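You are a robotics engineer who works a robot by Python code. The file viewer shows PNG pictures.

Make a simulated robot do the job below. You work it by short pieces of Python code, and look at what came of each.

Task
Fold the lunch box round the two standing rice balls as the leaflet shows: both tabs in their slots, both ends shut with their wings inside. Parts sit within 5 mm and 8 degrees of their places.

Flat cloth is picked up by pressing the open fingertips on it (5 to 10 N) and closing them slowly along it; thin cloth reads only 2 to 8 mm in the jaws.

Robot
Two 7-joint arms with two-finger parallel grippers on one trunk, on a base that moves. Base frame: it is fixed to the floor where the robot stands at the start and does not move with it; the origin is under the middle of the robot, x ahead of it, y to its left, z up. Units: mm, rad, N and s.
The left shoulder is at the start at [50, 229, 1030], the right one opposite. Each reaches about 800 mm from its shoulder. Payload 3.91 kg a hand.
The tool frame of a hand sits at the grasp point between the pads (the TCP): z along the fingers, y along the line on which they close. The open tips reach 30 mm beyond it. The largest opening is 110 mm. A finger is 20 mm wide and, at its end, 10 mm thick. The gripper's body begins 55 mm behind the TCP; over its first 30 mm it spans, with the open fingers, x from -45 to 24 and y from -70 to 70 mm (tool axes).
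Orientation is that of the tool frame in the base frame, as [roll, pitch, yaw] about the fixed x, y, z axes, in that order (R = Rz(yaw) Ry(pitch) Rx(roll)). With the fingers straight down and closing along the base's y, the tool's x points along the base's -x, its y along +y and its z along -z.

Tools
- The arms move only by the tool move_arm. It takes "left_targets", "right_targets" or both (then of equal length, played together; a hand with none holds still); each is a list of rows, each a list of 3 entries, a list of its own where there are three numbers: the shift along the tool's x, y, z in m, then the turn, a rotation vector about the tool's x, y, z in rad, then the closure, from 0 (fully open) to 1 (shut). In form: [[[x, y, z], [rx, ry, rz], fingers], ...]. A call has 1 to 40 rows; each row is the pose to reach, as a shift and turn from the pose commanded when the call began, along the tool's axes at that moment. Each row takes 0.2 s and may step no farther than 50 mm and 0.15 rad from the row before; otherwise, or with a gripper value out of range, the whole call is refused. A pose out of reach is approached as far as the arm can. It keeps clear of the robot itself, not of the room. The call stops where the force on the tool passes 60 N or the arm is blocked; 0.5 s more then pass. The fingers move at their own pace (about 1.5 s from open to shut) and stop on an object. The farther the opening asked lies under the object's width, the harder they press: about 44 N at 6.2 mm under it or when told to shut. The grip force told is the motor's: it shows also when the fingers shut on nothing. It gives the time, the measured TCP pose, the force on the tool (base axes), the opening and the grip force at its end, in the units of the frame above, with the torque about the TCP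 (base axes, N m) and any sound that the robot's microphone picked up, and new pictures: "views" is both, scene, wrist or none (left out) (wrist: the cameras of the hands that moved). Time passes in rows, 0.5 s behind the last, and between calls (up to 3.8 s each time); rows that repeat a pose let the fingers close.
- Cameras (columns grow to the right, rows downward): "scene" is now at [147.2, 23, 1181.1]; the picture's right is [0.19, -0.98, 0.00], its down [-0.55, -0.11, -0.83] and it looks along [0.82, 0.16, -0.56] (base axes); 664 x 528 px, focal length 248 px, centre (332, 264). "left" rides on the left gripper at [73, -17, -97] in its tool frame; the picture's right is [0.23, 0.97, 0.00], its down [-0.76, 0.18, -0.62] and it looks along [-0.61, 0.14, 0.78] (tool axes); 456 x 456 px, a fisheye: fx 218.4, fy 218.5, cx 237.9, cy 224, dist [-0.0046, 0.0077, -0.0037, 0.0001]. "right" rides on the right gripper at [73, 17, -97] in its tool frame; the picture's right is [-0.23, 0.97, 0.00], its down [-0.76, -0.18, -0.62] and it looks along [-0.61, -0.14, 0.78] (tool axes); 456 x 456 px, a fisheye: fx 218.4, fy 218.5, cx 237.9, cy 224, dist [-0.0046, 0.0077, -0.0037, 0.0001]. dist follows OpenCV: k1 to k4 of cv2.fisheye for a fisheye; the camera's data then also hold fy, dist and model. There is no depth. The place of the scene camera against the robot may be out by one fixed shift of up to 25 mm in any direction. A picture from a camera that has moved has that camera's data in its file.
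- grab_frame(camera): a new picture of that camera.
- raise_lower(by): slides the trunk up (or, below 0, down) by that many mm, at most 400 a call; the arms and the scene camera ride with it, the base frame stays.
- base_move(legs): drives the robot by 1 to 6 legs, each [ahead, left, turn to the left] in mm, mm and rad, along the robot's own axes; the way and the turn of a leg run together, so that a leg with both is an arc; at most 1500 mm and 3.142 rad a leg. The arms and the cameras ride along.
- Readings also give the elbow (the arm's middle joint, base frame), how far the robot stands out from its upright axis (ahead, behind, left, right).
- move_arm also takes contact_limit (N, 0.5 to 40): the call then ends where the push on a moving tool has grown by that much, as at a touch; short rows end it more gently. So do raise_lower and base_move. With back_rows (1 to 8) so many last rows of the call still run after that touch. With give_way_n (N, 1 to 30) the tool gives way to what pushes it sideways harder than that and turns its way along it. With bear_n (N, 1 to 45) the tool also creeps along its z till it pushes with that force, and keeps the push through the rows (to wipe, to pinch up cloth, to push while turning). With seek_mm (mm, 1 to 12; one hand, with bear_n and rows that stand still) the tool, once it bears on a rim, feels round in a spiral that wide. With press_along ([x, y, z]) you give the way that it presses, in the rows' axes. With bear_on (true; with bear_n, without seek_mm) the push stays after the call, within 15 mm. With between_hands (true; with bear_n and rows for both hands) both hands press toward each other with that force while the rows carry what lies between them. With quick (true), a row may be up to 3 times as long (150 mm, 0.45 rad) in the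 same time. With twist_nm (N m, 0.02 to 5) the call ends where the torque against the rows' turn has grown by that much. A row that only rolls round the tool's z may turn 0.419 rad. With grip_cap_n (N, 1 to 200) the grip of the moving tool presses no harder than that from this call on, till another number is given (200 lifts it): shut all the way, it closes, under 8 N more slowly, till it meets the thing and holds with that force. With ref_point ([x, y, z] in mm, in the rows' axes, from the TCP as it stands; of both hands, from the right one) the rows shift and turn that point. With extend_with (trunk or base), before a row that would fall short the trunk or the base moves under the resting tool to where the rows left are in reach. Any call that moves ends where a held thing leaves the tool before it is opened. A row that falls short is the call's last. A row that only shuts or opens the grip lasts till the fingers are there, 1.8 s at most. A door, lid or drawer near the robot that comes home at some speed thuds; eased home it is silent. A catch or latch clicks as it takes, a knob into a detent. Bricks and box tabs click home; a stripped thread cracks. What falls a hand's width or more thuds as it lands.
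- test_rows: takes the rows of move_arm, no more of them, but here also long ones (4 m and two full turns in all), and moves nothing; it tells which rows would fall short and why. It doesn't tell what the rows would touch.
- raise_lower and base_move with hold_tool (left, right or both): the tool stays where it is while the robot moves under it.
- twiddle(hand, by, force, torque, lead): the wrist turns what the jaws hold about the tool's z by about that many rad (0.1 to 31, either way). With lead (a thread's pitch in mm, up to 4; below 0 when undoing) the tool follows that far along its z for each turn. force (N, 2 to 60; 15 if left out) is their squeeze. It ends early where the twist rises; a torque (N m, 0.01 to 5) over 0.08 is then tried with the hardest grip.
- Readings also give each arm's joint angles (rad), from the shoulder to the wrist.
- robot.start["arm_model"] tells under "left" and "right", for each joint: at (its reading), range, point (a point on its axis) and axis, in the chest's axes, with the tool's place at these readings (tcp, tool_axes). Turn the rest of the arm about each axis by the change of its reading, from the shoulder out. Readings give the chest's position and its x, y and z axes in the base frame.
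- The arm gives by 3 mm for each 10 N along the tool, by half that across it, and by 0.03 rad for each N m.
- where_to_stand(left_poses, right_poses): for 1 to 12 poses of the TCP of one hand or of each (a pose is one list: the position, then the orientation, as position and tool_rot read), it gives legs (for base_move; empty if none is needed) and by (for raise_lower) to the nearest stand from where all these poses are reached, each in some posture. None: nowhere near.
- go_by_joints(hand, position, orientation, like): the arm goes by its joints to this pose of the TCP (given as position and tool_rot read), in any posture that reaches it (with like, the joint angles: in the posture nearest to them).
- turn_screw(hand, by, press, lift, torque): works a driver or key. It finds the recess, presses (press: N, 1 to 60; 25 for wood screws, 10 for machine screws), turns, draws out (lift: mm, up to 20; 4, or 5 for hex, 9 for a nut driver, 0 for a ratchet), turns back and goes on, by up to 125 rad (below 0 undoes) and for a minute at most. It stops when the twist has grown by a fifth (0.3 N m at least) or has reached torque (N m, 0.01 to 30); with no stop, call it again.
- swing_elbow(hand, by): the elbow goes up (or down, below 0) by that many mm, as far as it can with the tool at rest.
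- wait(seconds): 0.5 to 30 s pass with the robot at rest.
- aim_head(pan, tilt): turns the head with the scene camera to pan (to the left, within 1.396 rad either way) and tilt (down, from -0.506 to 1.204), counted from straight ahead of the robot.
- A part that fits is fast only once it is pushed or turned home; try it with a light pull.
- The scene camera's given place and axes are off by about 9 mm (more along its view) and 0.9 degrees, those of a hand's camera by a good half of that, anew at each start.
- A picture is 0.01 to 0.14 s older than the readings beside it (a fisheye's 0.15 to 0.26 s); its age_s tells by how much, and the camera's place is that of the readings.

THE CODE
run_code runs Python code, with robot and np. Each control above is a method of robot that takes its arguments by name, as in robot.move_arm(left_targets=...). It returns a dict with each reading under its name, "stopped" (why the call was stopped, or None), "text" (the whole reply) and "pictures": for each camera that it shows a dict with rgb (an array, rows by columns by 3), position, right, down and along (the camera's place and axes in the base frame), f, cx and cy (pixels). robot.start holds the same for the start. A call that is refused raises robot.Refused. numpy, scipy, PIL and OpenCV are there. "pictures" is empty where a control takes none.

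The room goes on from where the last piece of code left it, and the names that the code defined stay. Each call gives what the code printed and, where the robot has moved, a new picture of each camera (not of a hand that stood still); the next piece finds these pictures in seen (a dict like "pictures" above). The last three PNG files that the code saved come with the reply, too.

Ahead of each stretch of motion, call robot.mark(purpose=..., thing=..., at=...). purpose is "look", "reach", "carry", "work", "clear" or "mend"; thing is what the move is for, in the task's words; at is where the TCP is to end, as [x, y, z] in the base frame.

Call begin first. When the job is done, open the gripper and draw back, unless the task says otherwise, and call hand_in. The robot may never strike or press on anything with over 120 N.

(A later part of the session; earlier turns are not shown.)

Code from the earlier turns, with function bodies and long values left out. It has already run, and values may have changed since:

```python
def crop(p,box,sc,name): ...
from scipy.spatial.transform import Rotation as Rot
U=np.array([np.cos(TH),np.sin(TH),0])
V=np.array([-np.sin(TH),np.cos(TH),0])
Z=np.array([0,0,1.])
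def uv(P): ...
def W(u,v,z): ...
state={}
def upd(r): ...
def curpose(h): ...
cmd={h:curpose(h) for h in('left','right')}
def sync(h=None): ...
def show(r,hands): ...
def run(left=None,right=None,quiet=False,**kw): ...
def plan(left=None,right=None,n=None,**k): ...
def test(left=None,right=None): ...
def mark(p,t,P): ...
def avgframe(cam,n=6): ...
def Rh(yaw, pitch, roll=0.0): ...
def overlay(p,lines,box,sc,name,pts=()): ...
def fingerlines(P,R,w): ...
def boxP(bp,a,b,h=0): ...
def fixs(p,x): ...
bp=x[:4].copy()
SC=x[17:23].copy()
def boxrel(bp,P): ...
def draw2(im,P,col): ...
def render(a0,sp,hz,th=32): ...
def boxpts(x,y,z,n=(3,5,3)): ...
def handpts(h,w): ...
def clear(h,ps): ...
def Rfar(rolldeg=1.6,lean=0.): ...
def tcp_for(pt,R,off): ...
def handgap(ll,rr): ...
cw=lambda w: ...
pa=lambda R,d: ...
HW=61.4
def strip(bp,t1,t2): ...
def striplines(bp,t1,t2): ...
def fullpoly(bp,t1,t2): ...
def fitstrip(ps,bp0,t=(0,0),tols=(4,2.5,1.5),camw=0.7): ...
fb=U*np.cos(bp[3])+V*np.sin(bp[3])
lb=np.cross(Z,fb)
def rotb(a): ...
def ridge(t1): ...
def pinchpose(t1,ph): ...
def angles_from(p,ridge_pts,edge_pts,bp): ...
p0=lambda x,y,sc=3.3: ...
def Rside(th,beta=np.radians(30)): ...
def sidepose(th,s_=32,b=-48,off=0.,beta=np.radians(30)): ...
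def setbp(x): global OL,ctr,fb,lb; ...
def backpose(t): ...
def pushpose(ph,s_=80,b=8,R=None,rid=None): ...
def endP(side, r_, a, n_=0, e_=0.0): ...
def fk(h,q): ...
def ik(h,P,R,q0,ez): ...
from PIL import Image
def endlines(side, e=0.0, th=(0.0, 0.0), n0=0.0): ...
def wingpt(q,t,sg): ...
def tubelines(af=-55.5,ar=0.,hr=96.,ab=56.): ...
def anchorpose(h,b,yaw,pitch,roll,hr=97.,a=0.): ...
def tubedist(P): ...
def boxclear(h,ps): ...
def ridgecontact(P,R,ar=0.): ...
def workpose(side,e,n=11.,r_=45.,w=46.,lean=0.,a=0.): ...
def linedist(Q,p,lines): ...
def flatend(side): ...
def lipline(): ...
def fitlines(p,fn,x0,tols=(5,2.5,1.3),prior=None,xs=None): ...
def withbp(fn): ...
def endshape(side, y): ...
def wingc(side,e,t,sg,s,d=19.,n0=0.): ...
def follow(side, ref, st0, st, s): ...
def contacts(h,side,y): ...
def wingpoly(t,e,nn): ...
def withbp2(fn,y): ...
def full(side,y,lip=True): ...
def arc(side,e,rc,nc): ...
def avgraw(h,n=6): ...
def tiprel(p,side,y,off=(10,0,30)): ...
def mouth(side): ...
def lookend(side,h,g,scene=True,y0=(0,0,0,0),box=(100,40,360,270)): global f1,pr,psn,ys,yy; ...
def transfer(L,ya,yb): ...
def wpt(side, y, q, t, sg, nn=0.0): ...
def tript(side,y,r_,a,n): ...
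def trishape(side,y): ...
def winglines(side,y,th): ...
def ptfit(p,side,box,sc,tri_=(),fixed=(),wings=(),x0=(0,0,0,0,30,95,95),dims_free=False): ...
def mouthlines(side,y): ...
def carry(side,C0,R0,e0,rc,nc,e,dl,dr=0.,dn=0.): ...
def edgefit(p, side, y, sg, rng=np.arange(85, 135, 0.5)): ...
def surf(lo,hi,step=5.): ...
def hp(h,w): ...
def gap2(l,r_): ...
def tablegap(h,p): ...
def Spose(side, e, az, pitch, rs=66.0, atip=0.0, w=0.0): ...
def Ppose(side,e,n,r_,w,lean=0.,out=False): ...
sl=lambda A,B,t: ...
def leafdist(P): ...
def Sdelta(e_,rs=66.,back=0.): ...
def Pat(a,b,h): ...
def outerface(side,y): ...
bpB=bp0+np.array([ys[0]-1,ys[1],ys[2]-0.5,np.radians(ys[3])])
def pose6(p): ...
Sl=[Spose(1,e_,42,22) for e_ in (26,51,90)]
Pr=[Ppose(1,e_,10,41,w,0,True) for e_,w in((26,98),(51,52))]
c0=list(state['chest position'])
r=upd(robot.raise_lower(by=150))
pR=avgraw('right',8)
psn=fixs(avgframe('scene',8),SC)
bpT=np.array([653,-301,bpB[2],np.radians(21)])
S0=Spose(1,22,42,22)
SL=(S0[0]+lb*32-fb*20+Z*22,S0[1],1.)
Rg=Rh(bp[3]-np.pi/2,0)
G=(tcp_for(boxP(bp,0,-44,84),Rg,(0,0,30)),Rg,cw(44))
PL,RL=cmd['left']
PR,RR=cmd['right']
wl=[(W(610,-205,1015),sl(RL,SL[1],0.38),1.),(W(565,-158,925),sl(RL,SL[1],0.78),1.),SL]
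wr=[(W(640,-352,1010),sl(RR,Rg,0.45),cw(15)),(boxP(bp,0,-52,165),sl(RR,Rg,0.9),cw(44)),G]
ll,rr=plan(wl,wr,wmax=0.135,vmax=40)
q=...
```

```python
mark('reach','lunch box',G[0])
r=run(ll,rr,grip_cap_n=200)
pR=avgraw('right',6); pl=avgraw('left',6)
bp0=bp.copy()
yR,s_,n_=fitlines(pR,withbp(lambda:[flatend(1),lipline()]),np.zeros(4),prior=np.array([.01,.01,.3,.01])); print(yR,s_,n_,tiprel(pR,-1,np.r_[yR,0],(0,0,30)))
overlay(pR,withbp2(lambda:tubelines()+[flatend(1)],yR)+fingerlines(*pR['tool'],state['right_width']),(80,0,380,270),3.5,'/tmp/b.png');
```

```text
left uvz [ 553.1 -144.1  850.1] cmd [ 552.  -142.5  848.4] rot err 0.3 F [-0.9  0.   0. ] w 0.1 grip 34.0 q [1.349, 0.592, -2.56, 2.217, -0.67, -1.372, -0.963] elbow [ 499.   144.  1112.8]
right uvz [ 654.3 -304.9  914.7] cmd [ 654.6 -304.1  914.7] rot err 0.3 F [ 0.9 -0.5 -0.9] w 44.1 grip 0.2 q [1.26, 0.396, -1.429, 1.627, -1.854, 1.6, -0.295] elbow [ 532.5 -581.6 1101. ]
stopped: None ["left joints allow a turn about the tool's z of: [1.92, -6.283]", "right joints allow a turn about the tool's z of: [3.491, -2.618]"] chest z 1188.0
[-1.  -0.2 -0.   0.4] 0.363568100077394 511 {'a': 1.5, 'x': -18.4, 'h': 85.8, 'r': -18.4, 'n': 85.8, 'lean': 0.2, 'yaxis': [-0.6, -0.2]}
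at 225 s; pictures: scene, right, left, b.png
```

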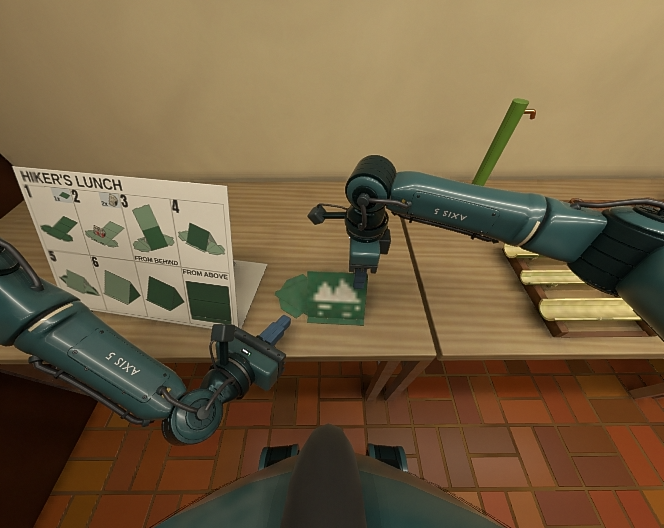

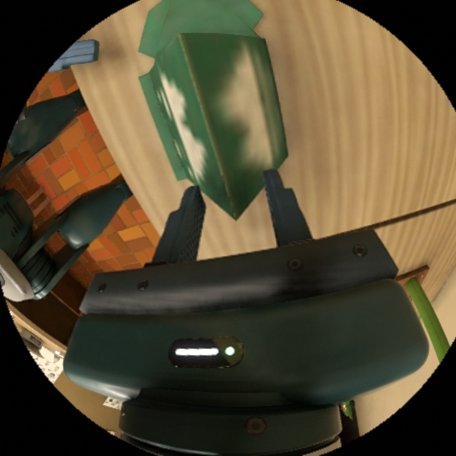

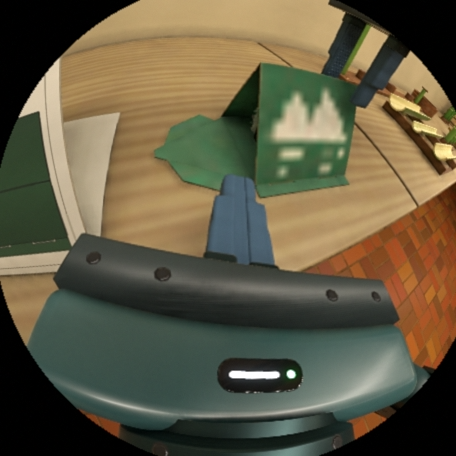

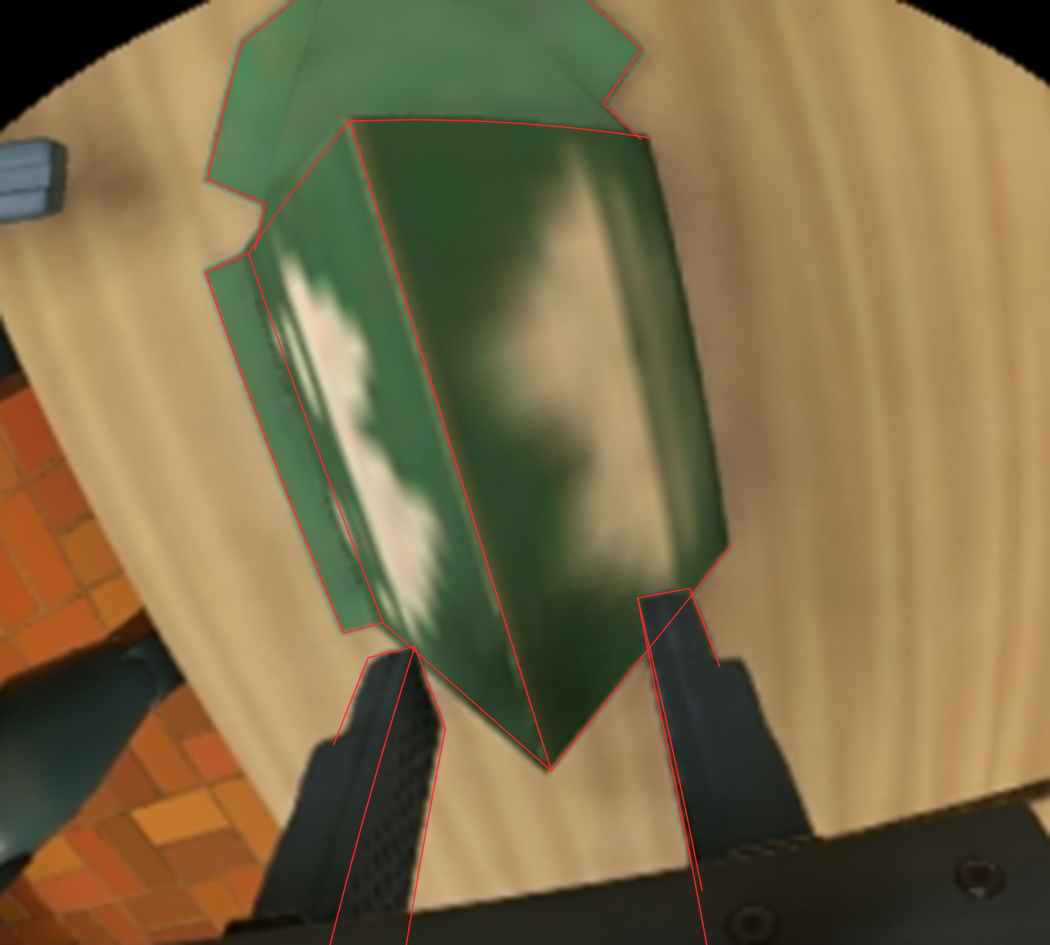

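```python
bpB=bp0+np.array([yR[0],yR[1],0,np.radians(yR[3])]); setbp(bpB)
P0_,R0_=cmd['right']; Rg=Rot.from_rotvec(Z*np.radians(0.6)).as_matrix()@R0_
Pg_=P0_-fb*1.5-Z*16
rr=[(P0_+(Pg_-P0_)*s,Rg,cw(44)) for s in (0.35,0.8,1)]+[(Pg_,Rg,cw(26))]*2
mark('reach','lunch box',Pg_)
r=run(None,rr,grip_cap_n=10)
C_b=W(*bpB[:3]); C_t=W(*bpT[:3]); dy=bpT[3]-bpB[3]; rr=[]
for s in (0.04,0.14,0.28,0.43,0.58,0.73,0.86,0.96,1):
    Q=Rot.from_rotvec(Z*dy*s).as_matrix(); rr.append((C_b+(C_t-C_b)*s+Q@(Pg_-C_b),Q@Rg,cw(26)))
t=test(None,rr); print(t,state['right_width'],state['right_grip_force'])
if 'every row is in reach' in t and state['right_grip_force']>4:
    mark('carry','lunch box',rr[-1][0])
    r=run(None,rr)
    setbp(bpT); bp0=bp.copy()
pR=avgraw('right',6); pl=avgraw('left',6)
yR,s_,n_=fitlines(pR,withbp(lambda:[flatend(1),lipline()]),np.zeros(4),prior=np.array([.01,.01,.3,.01]),tols=(8,5,2.5,1.3)); print(yR,s_,n_,tiprel(pR,-1,np.r_[yR,0],(0,0,30)))
yl,s_,n_=fitlines(pl,withbp(lambda:[flatend(1),lipline()]),np.zeros(4),prior=np.array([.01,.01,.3,.01]),tols=(8,5,2.5,1.3)); print(yl,s_,n_,tiprel(pl,1,np.r_[yl,0],(9,0,30)))
overlay(pR,withbp2(lambda:tubelines()+[flatend(1)],yR)+fingerlines(*pR['tool'],state['right_width']),(80,0,380,270),3.5,'/tmp/b.png');
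overlay(pl,withbp2(lambda:tubelines()+[flatend(1)],yl),(130,20,400,260),4,'/tmp/a.png');
```

```text
right uvz [ 652.9 -303.3  897.5] cmd [ 653.1 -304.   898.7] rot err 0.5 F [ 0.5  0.2 -0.2] w 36.6 grip 7.0 q [1.234, 0.394, -1.449, 1.618, -1.878, 1.569, -0.304] elbow [ 530.6 -578.6 1094.6]
stopped: None ["right joints allow a turn about the tool's z of: [3.491, -2.618]"] chest z 1188.1
every row is in reach 36.6 7.0
right uvz [ 667.5 -343.1  899.4] cmd [ 667.9 -342.1  898.7] rot err 0.3 F [0.3 1.  2.4] w 35.3 grip 7.8 q [1.265, 0.487, -1.473, 1.618, -1.838, 1.534, -0.81] elbow [ 525.6 -608.2 1102.9]
stopped: None ["right joints allow a turn about the tool's z of: [4.014, -2.094]"] chest z 1188.1
[-0.1 -0.6 -0.6 -0.2] 0.40542631774689686 513 {'a': -0.6, 'x': -19.1, 'h': 69.5, 'r': -19.1, 'n': 69.5, 'lean': 0.1, 'yaxis': [0.2, -0.1]}
[-0.4  1.2 -3.6  0.4] 0.4386519698844376 429 {'a': -17.1, 'x': 97.2, 'h': 48.3, 'r': 97.2, 'n': 48.3, 'lean': 43.9, 'yaxis': [38.0, 0.2]}
at 229 s; pictures: scene, right, b.png, a.png
```

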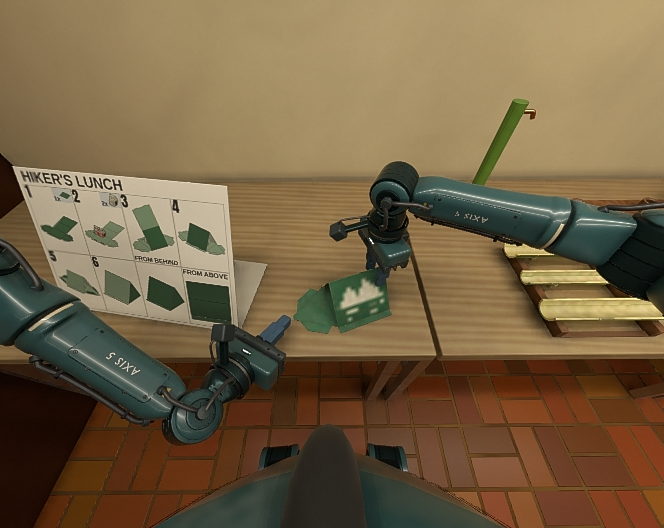

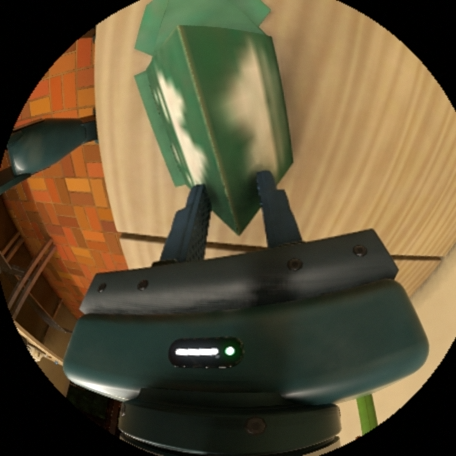

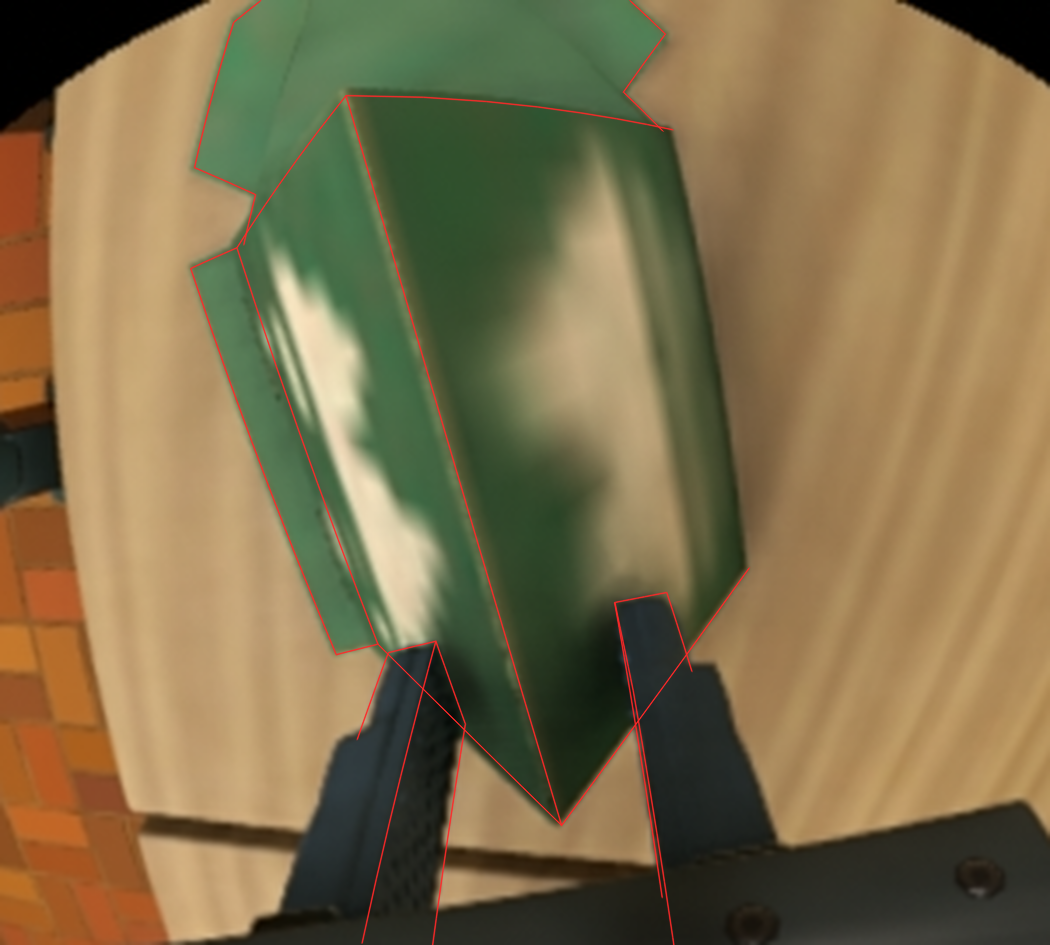

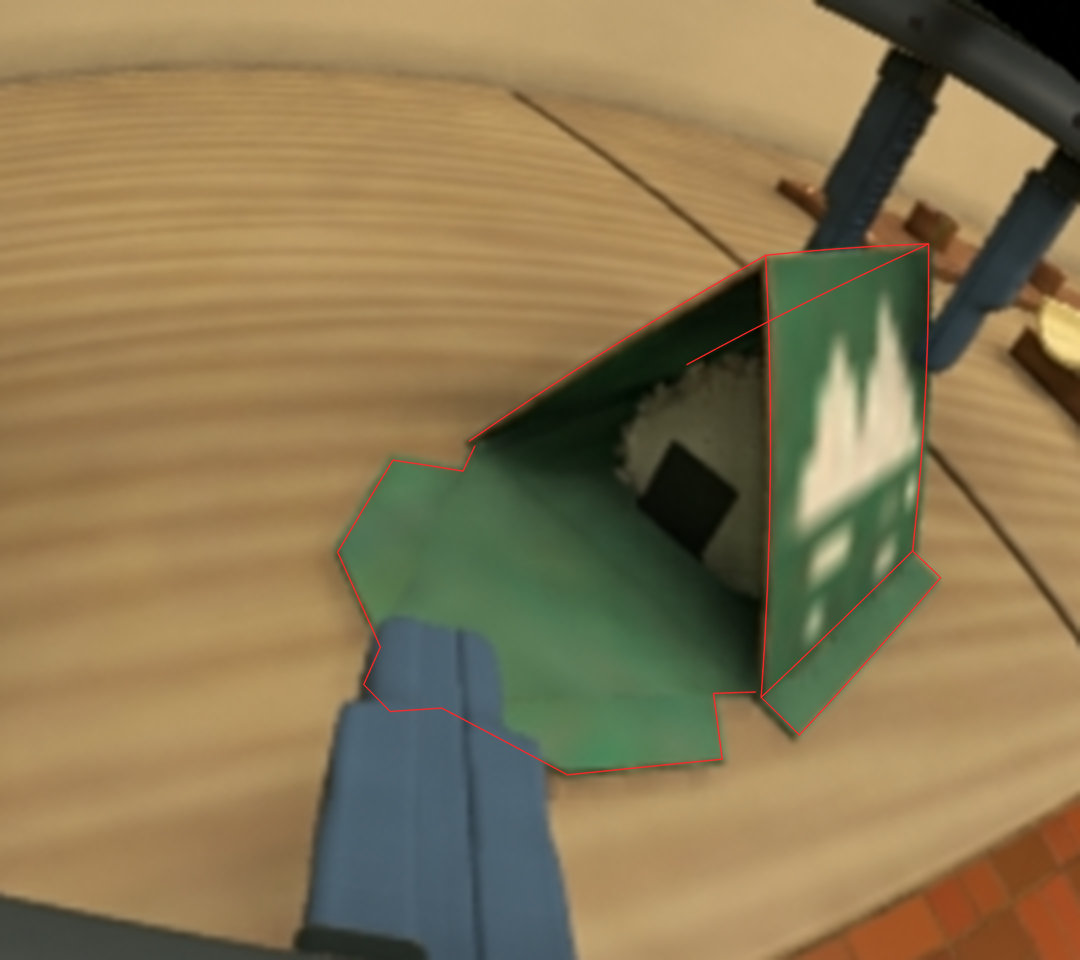

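```python
np.set_printoptions(precision=2,suppress=True)
pl=avgraw('left'); pr_=avgraw('right'); psn=fixs(avgframe('scene',8),SC)
crop(pl,(0,0,456,456),2,'/tmp/a.png'); crop(pr_,(0,0,456,456),2,'/tmp/b.png'); crop(psn,(220,150,470,330),4,'/tmp/c.png')
print(bp,bp0,yl,yR, U,V)
print(uv(curpose('left')[0]),uv(cmd['left'][0]),uv(pl['tool'][0]))
print(uv(curpose('right')[0]),uv(cmd['right'][0]),uv(pr_['tool'][0]))
```

```text
[ 653.   -301.    800.7     0.37] [ 653.   -301.    800.7     0.37] [-0.4   1.17 -3.59  0.42] [-0.11 -0.56 -0.56 -0.17] [0.92 0.38 0.  ] [-0.38  0.92  0.  ]
[ 553.14 -144.12  850.3 ] [ 551.97 -142.51  848.39] [ 550.95 -144.34  848.15]
[ 667.47 -343.13  899.4 ] [ 667.94 -342.07  898.7 ] [ 667.47 -341.33  899.67]
at 229 s; pictures: a.png, b.png, c.png
```

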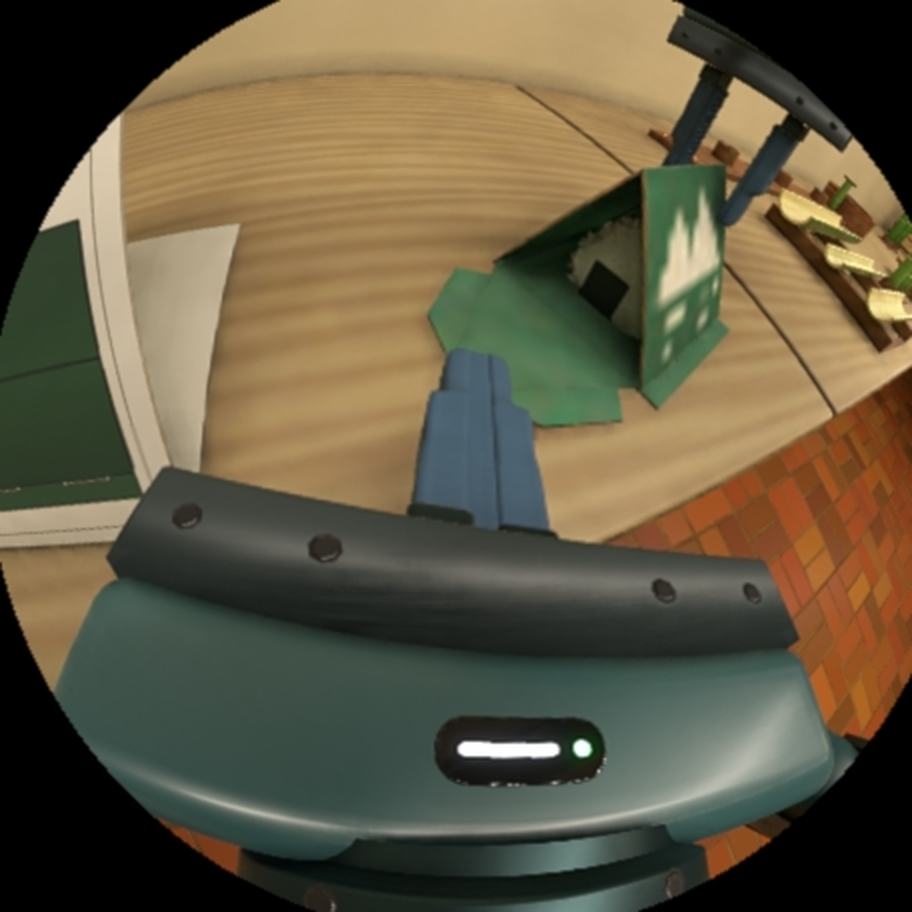

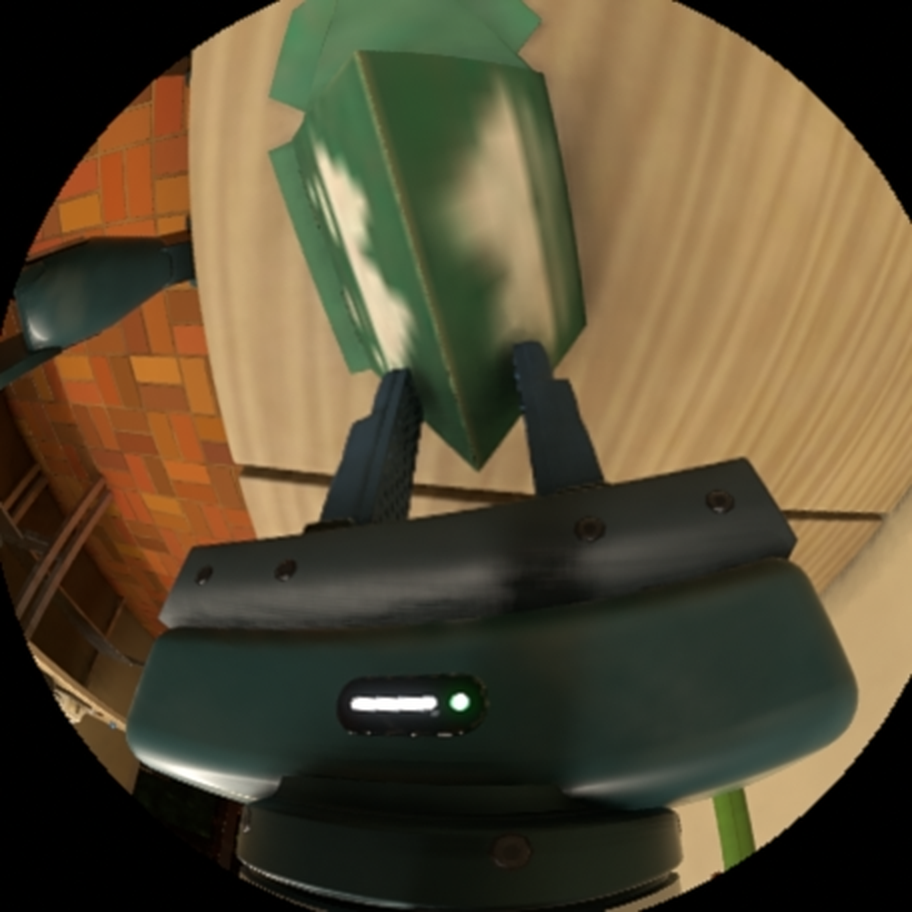

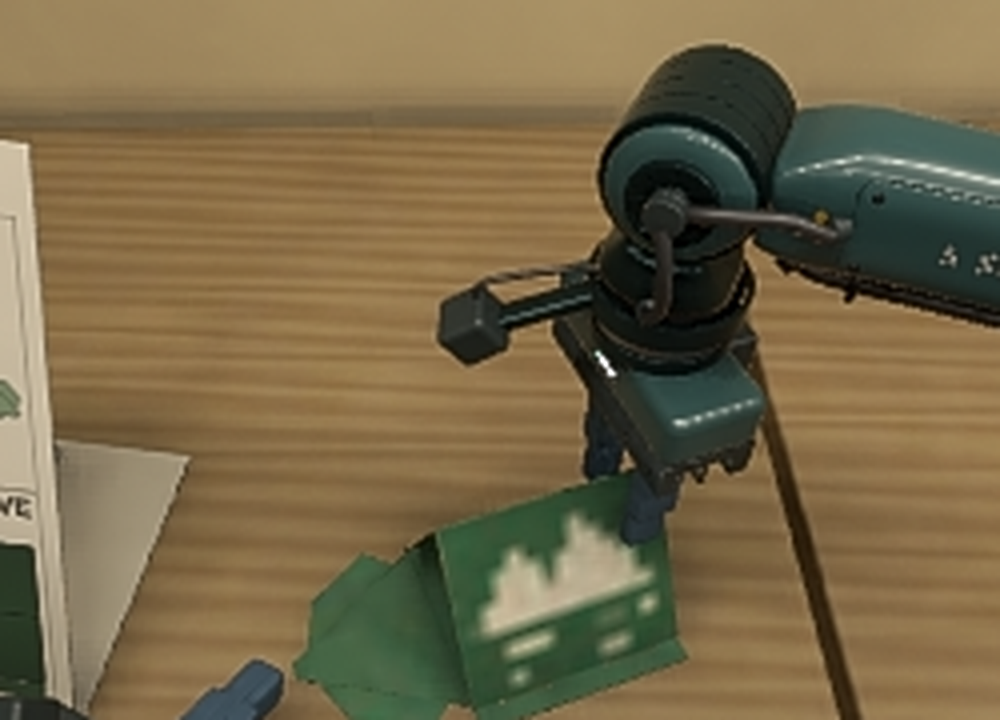

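```python
import linecache
fn=tiprel.__code__.co_filename
ks=[k for k in linecache.cache if k.startswith(fn[:4])]
src={k:''.join(linecache.cache[k][2]) for k in ks}
for k in ks:
    s=src[k]
    if 'run(' in s and int(k[4:])>=118: print('#####',k); print(s[:1100])
```

```text
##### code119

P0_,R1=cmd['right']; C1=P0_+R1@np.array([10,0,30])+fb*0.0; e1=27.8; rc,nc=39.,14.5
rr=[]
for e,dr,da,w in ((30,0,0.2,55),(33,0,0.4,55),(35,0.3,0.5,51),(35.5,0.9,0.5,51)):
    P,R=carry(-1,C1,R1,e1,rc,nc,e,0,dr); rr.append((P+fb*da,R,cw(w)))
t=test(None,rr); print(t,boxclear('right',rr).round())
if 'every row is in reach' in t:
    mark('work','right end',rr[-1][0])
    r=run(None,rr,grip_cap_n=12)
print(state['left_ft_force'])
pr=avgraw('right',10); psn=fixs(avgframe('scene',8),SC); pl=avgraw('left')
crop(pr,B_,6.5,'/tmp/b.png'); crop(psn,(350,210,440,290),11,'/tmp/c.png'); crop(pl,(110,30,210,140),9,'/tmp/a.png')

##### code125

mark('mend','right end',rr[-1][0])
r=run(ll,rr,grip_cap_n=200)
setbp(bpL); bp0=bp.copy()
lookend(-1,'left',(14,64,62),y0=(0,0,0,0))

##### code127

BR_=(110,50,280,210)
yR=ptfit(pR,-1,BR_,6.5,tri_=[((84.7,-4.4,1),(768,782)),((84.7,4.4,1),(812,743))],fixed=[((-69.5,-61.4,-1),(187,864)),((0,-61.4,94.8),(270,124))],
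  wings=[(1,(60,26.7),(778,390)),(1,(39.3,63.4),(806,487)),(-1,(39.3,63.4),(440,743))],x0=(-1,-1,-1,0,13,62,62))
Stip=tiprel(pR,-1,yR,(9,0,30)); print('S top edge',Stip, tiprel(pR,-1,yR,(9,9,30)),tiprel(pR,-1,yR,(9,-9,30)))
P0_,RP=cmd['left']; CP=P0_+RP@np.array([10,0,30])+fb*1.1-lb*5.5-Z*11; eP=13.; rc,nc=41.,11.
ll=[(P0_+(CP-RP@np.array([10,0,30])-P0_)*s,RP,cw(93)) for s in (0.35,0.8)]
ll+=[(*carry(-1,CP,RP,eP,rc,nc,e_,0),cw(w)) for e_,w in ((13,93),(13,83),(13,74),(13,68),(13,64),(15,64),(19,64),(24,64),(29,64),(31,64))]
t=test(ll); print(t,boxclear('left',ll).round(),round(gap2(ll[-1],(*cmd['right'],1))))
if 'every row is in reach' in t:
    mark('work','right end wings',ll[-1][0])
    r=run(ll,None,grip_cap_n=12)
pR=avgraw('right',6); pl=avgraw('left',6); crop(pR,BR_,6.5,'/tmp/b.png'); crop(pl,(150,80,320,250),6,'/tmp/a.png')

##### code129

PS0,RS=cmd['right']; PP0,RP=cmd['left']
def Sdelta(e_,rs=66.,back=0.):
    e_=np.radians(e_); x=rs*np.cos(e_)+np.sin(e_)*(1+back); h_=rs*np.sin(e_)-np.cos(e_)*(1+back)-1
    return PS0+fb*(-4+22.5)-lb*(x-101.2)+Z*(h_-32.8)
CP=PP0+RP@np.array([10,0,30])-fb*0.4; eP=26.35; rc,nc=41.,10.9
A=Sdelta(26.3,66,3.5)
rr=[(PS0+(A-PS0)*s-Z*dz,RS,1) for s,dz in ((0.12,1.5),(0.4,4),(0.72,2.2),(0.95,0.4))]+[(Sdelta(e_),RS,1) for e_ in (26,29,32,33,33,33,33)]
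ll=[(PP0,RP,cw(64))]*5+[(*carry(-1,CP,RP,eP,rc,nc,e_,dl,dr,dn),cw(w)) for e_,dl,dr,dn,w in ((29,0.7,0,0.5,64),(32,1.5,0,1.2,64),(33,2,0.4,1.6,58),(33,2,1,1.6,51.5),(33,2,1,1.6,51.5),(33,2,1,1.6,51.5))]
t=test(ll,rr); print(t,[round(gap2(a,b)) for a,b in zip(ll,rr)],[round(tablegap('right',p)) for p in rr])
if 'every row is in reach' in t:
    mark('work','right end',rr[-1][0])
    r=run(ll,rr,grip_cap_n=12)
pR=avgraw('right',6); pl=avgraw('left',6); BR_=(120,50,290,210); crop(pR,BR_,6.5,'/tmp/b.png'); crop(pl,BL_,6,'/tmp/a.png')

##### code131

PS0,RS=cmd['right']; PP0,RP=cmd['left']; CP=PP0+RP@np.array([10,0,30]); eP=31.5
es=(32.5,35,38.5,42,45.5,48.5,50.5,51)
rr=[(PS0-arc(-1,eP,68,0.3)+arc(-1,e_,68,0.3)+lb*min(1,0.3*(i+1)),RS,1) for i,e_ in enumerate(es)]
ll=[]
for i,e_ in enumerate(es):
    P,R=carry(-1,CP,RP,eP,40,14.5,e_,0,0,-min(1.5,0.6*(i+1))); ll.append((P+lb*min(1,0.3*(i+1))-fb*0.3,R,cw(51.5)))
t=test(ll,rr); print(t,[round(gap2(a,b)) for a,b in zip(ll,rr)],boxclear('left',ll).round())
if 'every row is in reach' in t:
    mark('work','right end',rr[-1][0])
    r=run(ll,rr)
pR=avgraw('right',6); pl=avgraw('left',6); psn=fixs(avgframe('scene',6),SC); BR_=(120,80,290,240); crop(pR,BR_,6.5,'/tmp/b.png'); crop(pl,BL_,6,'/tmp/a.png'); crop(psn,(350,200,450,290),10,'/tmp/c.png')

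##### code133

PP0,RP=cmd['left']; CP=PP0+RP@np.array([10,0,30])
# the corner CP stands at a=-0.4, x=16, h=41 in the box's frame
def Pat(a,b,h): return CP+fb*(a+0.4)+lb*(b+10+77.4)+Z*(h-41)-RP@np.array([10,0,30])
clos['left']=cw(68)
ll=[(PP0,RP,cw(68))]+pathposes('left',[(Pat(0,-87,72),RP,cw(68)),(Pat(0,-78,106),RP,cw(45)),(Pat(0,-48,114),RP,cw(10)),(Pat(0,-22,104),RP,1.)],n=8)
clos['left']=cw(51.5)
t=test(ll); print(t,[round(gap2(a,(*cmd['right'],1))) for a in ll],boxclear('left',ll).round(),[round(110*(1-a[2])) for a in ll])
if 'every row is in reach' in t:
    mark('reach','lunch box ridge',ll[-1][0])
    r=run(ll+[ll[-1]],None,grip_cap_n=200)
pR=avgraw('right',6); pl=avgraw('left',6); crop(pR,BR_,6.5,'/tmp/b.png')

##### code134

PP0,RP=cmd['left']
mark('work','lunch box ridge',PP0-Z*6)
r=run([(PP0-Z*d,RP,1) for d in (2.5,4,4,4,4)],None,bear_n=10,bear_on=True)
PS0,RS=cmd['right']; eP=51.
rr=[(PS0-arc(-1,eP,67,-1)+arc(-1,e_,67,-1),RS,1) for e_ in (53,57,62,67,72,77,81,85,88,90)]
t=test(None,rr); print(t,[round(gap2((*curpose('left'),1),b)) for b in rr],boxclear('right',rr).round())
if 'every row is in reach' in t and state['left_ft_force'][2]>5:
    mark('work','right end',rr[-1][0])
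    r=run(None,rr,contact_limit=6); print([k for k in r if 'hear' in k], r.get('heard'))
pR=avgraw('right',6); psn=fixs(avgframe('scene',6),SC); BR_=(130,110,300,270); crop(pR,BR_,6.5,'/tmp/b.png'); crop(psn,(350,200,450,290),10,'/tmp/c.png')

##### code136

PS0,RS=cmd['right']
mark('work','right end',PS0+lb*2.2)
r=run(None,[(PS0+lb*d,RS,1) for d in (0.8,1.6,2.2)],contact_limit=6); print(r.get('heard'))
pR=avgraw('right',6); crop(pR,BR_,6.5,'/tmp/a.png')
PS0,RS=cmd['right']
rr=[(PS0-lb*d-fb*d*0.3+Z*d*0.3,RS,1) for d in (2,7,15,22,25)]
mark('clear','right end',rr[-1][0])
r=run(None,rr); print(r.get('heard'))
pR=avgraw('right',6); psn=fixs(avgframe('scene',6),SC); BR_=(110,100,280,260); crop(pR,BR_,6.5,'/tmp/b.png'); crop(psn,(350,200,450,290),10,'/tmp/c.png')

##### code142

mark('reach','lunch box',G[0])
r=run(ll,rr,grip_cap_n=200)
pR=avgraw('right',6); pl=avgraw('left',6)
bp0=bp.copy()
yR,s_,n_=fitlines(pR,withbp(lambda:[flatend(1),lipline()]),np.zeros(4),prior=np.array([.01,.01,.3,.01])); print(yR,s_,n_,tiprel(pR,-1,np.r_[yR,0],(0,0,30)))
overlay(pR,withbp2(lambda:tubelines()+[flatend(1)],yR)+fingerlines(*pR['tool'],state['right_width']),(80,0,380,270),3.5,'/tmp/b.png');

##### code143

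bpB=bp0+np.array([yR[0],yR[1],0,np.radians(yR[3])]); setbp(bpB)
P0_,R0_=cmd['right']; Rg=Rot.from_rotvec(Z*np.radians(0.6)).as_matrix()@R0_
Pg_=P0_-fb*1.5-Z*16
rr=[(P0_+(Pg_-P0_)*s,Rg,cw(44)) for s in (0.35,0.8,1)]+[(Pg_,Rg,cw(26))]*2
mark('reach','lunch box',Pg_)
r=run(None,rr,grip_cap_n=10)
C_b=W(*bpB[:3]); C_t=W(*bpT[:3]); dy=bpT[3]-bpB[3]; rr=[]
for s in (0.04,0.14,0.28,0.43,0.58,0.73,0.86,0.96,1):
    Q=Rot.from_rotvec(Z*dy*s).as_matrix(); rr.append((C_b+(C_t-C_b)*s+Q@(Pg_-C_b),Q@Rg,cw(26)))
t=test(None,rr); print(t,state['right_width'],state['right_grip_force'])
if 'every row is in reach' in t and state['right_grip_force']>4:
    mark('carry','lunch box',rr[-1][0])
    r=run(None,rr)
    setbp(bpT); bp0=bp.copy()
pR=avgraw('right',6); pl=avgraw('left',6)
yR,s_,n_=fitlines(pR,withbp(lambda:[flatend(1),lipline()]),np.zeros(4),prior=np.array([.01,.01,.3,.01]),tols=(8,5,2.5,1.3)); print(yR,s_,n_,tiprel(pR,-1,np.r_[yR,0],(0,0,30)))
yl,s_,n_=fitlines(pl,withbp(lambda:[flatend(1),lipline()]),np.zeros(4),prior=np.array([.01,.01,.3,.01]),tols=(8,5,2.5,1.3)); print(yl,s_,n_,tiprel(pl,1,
at 229 s; pictures: none, as the robot has not moved
```

```python
for k in ks:
    s=src[k]
    if ('bear_n' in s or 'tip' in s.split('\n')[1][:30]) and 60<int(k[4:])<118: print('#####',k); print(s[:1300])
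for k in ('code144','code143'): print('#####',k); print(src[k][-1500:])
```

```text
Traceback (most recent call last):
  File "code150", line 4, in <module>
    if ('bear_n' in s or 'tip' in s.split('\n')[1][:30]) and 60<int(k[4:])<118: print('#####',k); print(s[:1300])
                                  ~~~~~~~~~~~~~^^^
IndexError: list index out of range
at 229 s; pictures: none, as the robot has not moved
```

```python
PG,RG=cmd['right']; PIV=boxP(bp,0,-62,-1.7)
def tippose(d): 
    Q=Rot.from_rotvec(fb*np.radians(d)).as_matrix(); return (PIV+Q@(PG-PIV),Q@RG,cw(26))
rr=[tippose(d) for d in (0,0.7,2,3.8,5.6,7.2,8.2,8.5)]
print(test(None,rr))
for e in (18.6,20,22,25,28,31,33):
    S=Spose(1,e,42,22,66,-4); print(e,boxrel(bp,S[0]+S[1]@np.array([9,0,30.])),round(tablegap('left',S),1),round(float(clear('left',[S])[0])),test([S])[:100])
print(Rot.from_matrix(S[1].T@cmd['left'][1]).magnitude(), boxrel(bp,cmd['left'][0]+cmd['left'][1]@np.array([9,0,30.])))
for e,n,r_,w in ((25,-7,50.6,100),(25,-7,50.6,90),(28,12,41,64),(32,12,41,51),(51,12,40,51)):
    Pp=Ppose(1,e,n,r_,w,0,True); S=Spose(1,e,42,22,66,-4); print(e,n,round(gap2(S,Pp),1),boxclear('right',[Pp]).round(1),round(tablegap('right',Pp)),test(None,[Pp])[:100])
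```

```text
every row is in reach
18.6 [ -0.66 130.29  19.1 ] 2.6 30 every row is in reach
20 [ -0.66 129.78  20.63] 4.1 31 every row is in reach
22 [ -0.66 128.99  22.8 ] 6.3 31 every row is in reach
25 [ -0.66 127.66  25.99] 9.5 33 every row is in reach
28 [ -0.66 126.17  29.1 ] 12.6 34 every row is in reach
31 [ -0.66 124.51  32.14] 15.6 36 every row is in reach
33 [ -0.66 123.32  34.11] 17.6 37 every row is in reach
1.081521137492518e-16 [-16.66 160.99  44.8 ]
25 -7 20.0 [14.] 17 every row is in reach
25 -7 16.3 [14.] 17 every row is in reach
28 12 22.8 [16.8] 32 every row is in reach
32 12 18.0 [18.9] 34 every row is in reach
51 12 16.9 [15.8] 40 every row is in reach
at 229 s; pictures: scene
```

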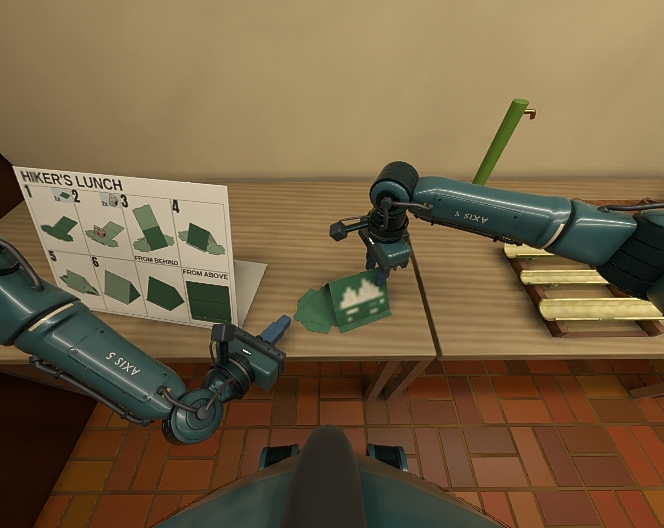

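```python
rr=[tippose(d) for d in (0,0,0.6,1.9,3.7,5.6,7.3,8.5,9,9)]
t=test(None,rr); print(t)
if 'every row is in reach' in t:
    mark('work','lunch box: raise the left end off the table',rr[-1][0])
    r=run(None,rr,bear_n=7,press_along=[float(x) for x in RG.T@(-Z)],bear_on=True)
pl=avgraw('left'); pR=avgraw('right'); psn=fixs(avgframe('scene',8),SC)
def tipped(L,d):
    Q=Rot.from_rotvec(fb*np.radians(d)).as_matrix(); return [[PIV+Q@(np.array(p)-PIV) for p in l] for l in L]
def fitT(p,y0,d0,extra=0):
    f=lambda y:tipped(withbp2(lambda:[[endP(1,r_,a,0,np.radians(y[5])) for a,r_ in [(-53.5,0),(-46.5,12),(-60,26.7),(-39.3,63.4),(-10.3,74.6),(-4.4,84.7),(4.4,84.7),(10.3,74.6),(39.3,63.4),(60,26.7),(46.5,12),(53.5,0)]],lipline()],y[:4]),y[4])
    y,s,n=fitlines(p,f,np.r_[y0,d0,0],prior=np.array([.01,.01,3,.01,.01,.01]),tols=(8,5,2.5,1.3)); print(y,s,n); return y,f(y)
yT,L=fitT(pl,yl,9)
overlay(pl,L+fingerlines(*pl['tool'],0),(190,60,390,240),5,'/tmp/a.png'); crop(psn,(250,220,420,350),6,'/tmp/c.png')
```

```text
every row is in reach
right uvz [ 672.66 -357.59  900.4 ] cmd [ 672.66 -357.59  900.4 ] rot err 0.0 F [-0.47  2.79  8.8 ] w 34.7 grip 8.0 q [1.222, 0.572, -1.401, 1.599, -1.735, 1.454, -0.937] elbow [ 509.08 -630.6  1097.4 ]
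stopped: None ["right joints allow a turn about the tool's z of: [4.014, -1.92]"] chest z 1188.0
[-0.53  0.08 -4.48  1.58  8.89 -1.22] 0.5267651563455561 386
at 231 s; pictures: scene, right, a.png, c.png
```

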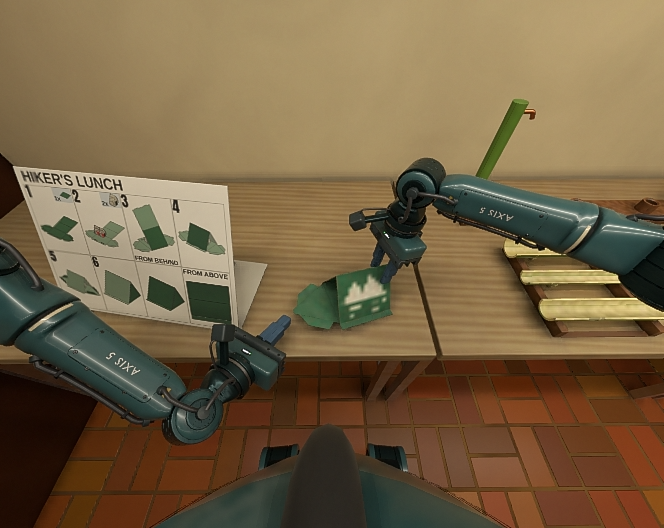

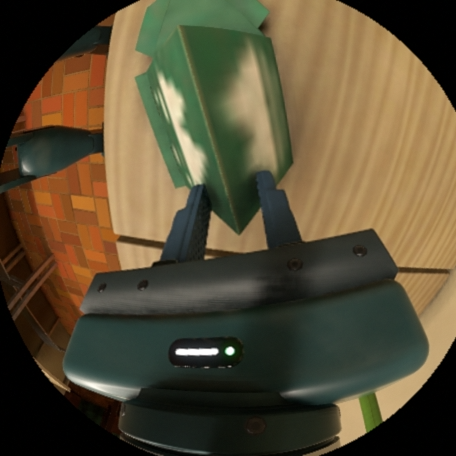

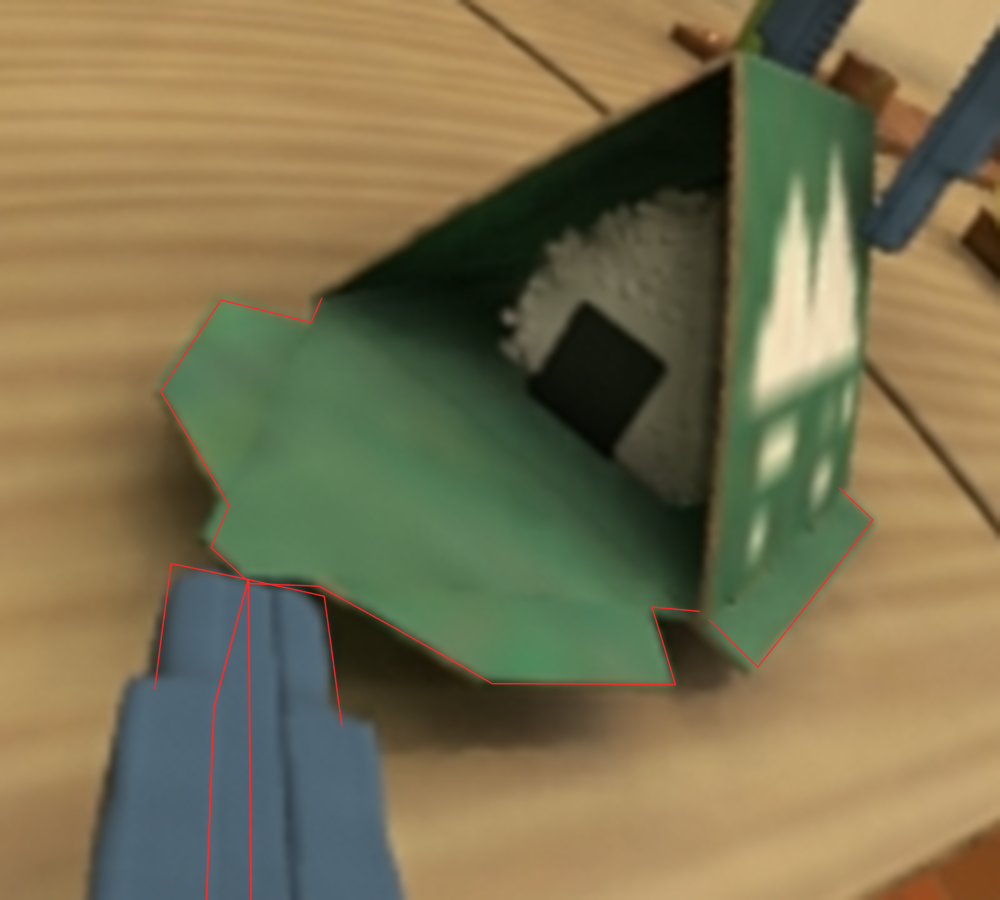

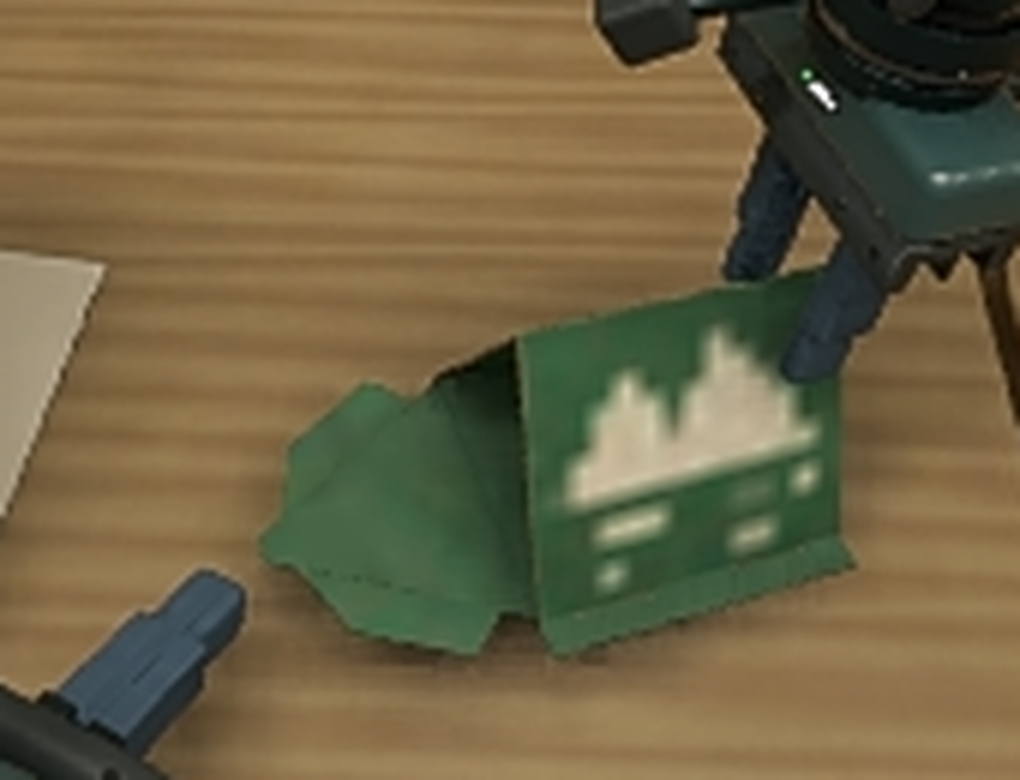

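```python
RS=cmd['left'][1]
def Sat(a,x,h): return (boxP(bp,a,HW+x,h)-RS@np.array([9,0,30.]),RS,1.)
ll=[Sat(*q) for q in ((-16,99.5,41),(-14.5,99,32),(-12,97,24.5),(-9,92,21.6),(-6,84,21.2),(-3,76,21.2),(-1.2,70.5,21.2),(-0.7,68.5,21.2))]
t=test(ll); print(t,[round(tablegap('left',p),1) for p in ll],clear('left',ll).round())
if 'every row is in reach' in t:
    mark('reach','left end',ll[-1][0])
    r=run(ll,None,contact_limit=6)
pl=avgraw('left'); psn=fixs(avgframe('scene',8),SC)
yT,L=fitT(pl,yl,9); print(tiprel(pl,1,np.r_[yT[:4],0],(9,0,30)),state['right_ft_force'])
overlay(pl,L+fingerlines(*pl['tool'],0),(170,50,400,260),4.5,'/tmp/a.png'); crop(psn,(250,220,420,350),6,'/tmp/c.png')
```

```text
every row is in reach [np.float64(24.5), np.float64(15.5), np.float64(8.0), np.float64(5.1), np.float64(4.7), np.float64(4.7), np.float64(4.7), np.float64(4.7)] [52. 47. 43. 38. 33. 31. 31. 31.]
left uvz [ 578.77 -165.68  826.8 ] cmd [ 578.01 -165.82  824.79] rot err 0.3 F [-0.9 -0.6  0. ] w 0.1 grip 33.9 q [1.145, 0.651, -2.288, 2.075, -0.677, -1.199, -1.101] elbow [ 473.38  156.59 1069.8 ]
stopped: None ["left joints allow a turn about the tool's z of: [2.094, -6.283]"] chest z 1188.0
[-0.2  -0.84 -4.56  1.34  9.42 -1.17] 0.5252765357223375 460
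{'a': 1.7, 'x': 69.7, 'h': 25.7, 'r': 69.7, 'n': 25.7, 'lean': 44.7, 'yaxis': [37.4, 0.3]} [-1.2, 2.2, 9.4]
at 234 s; pictures: scene, left, a.png, c.png
```

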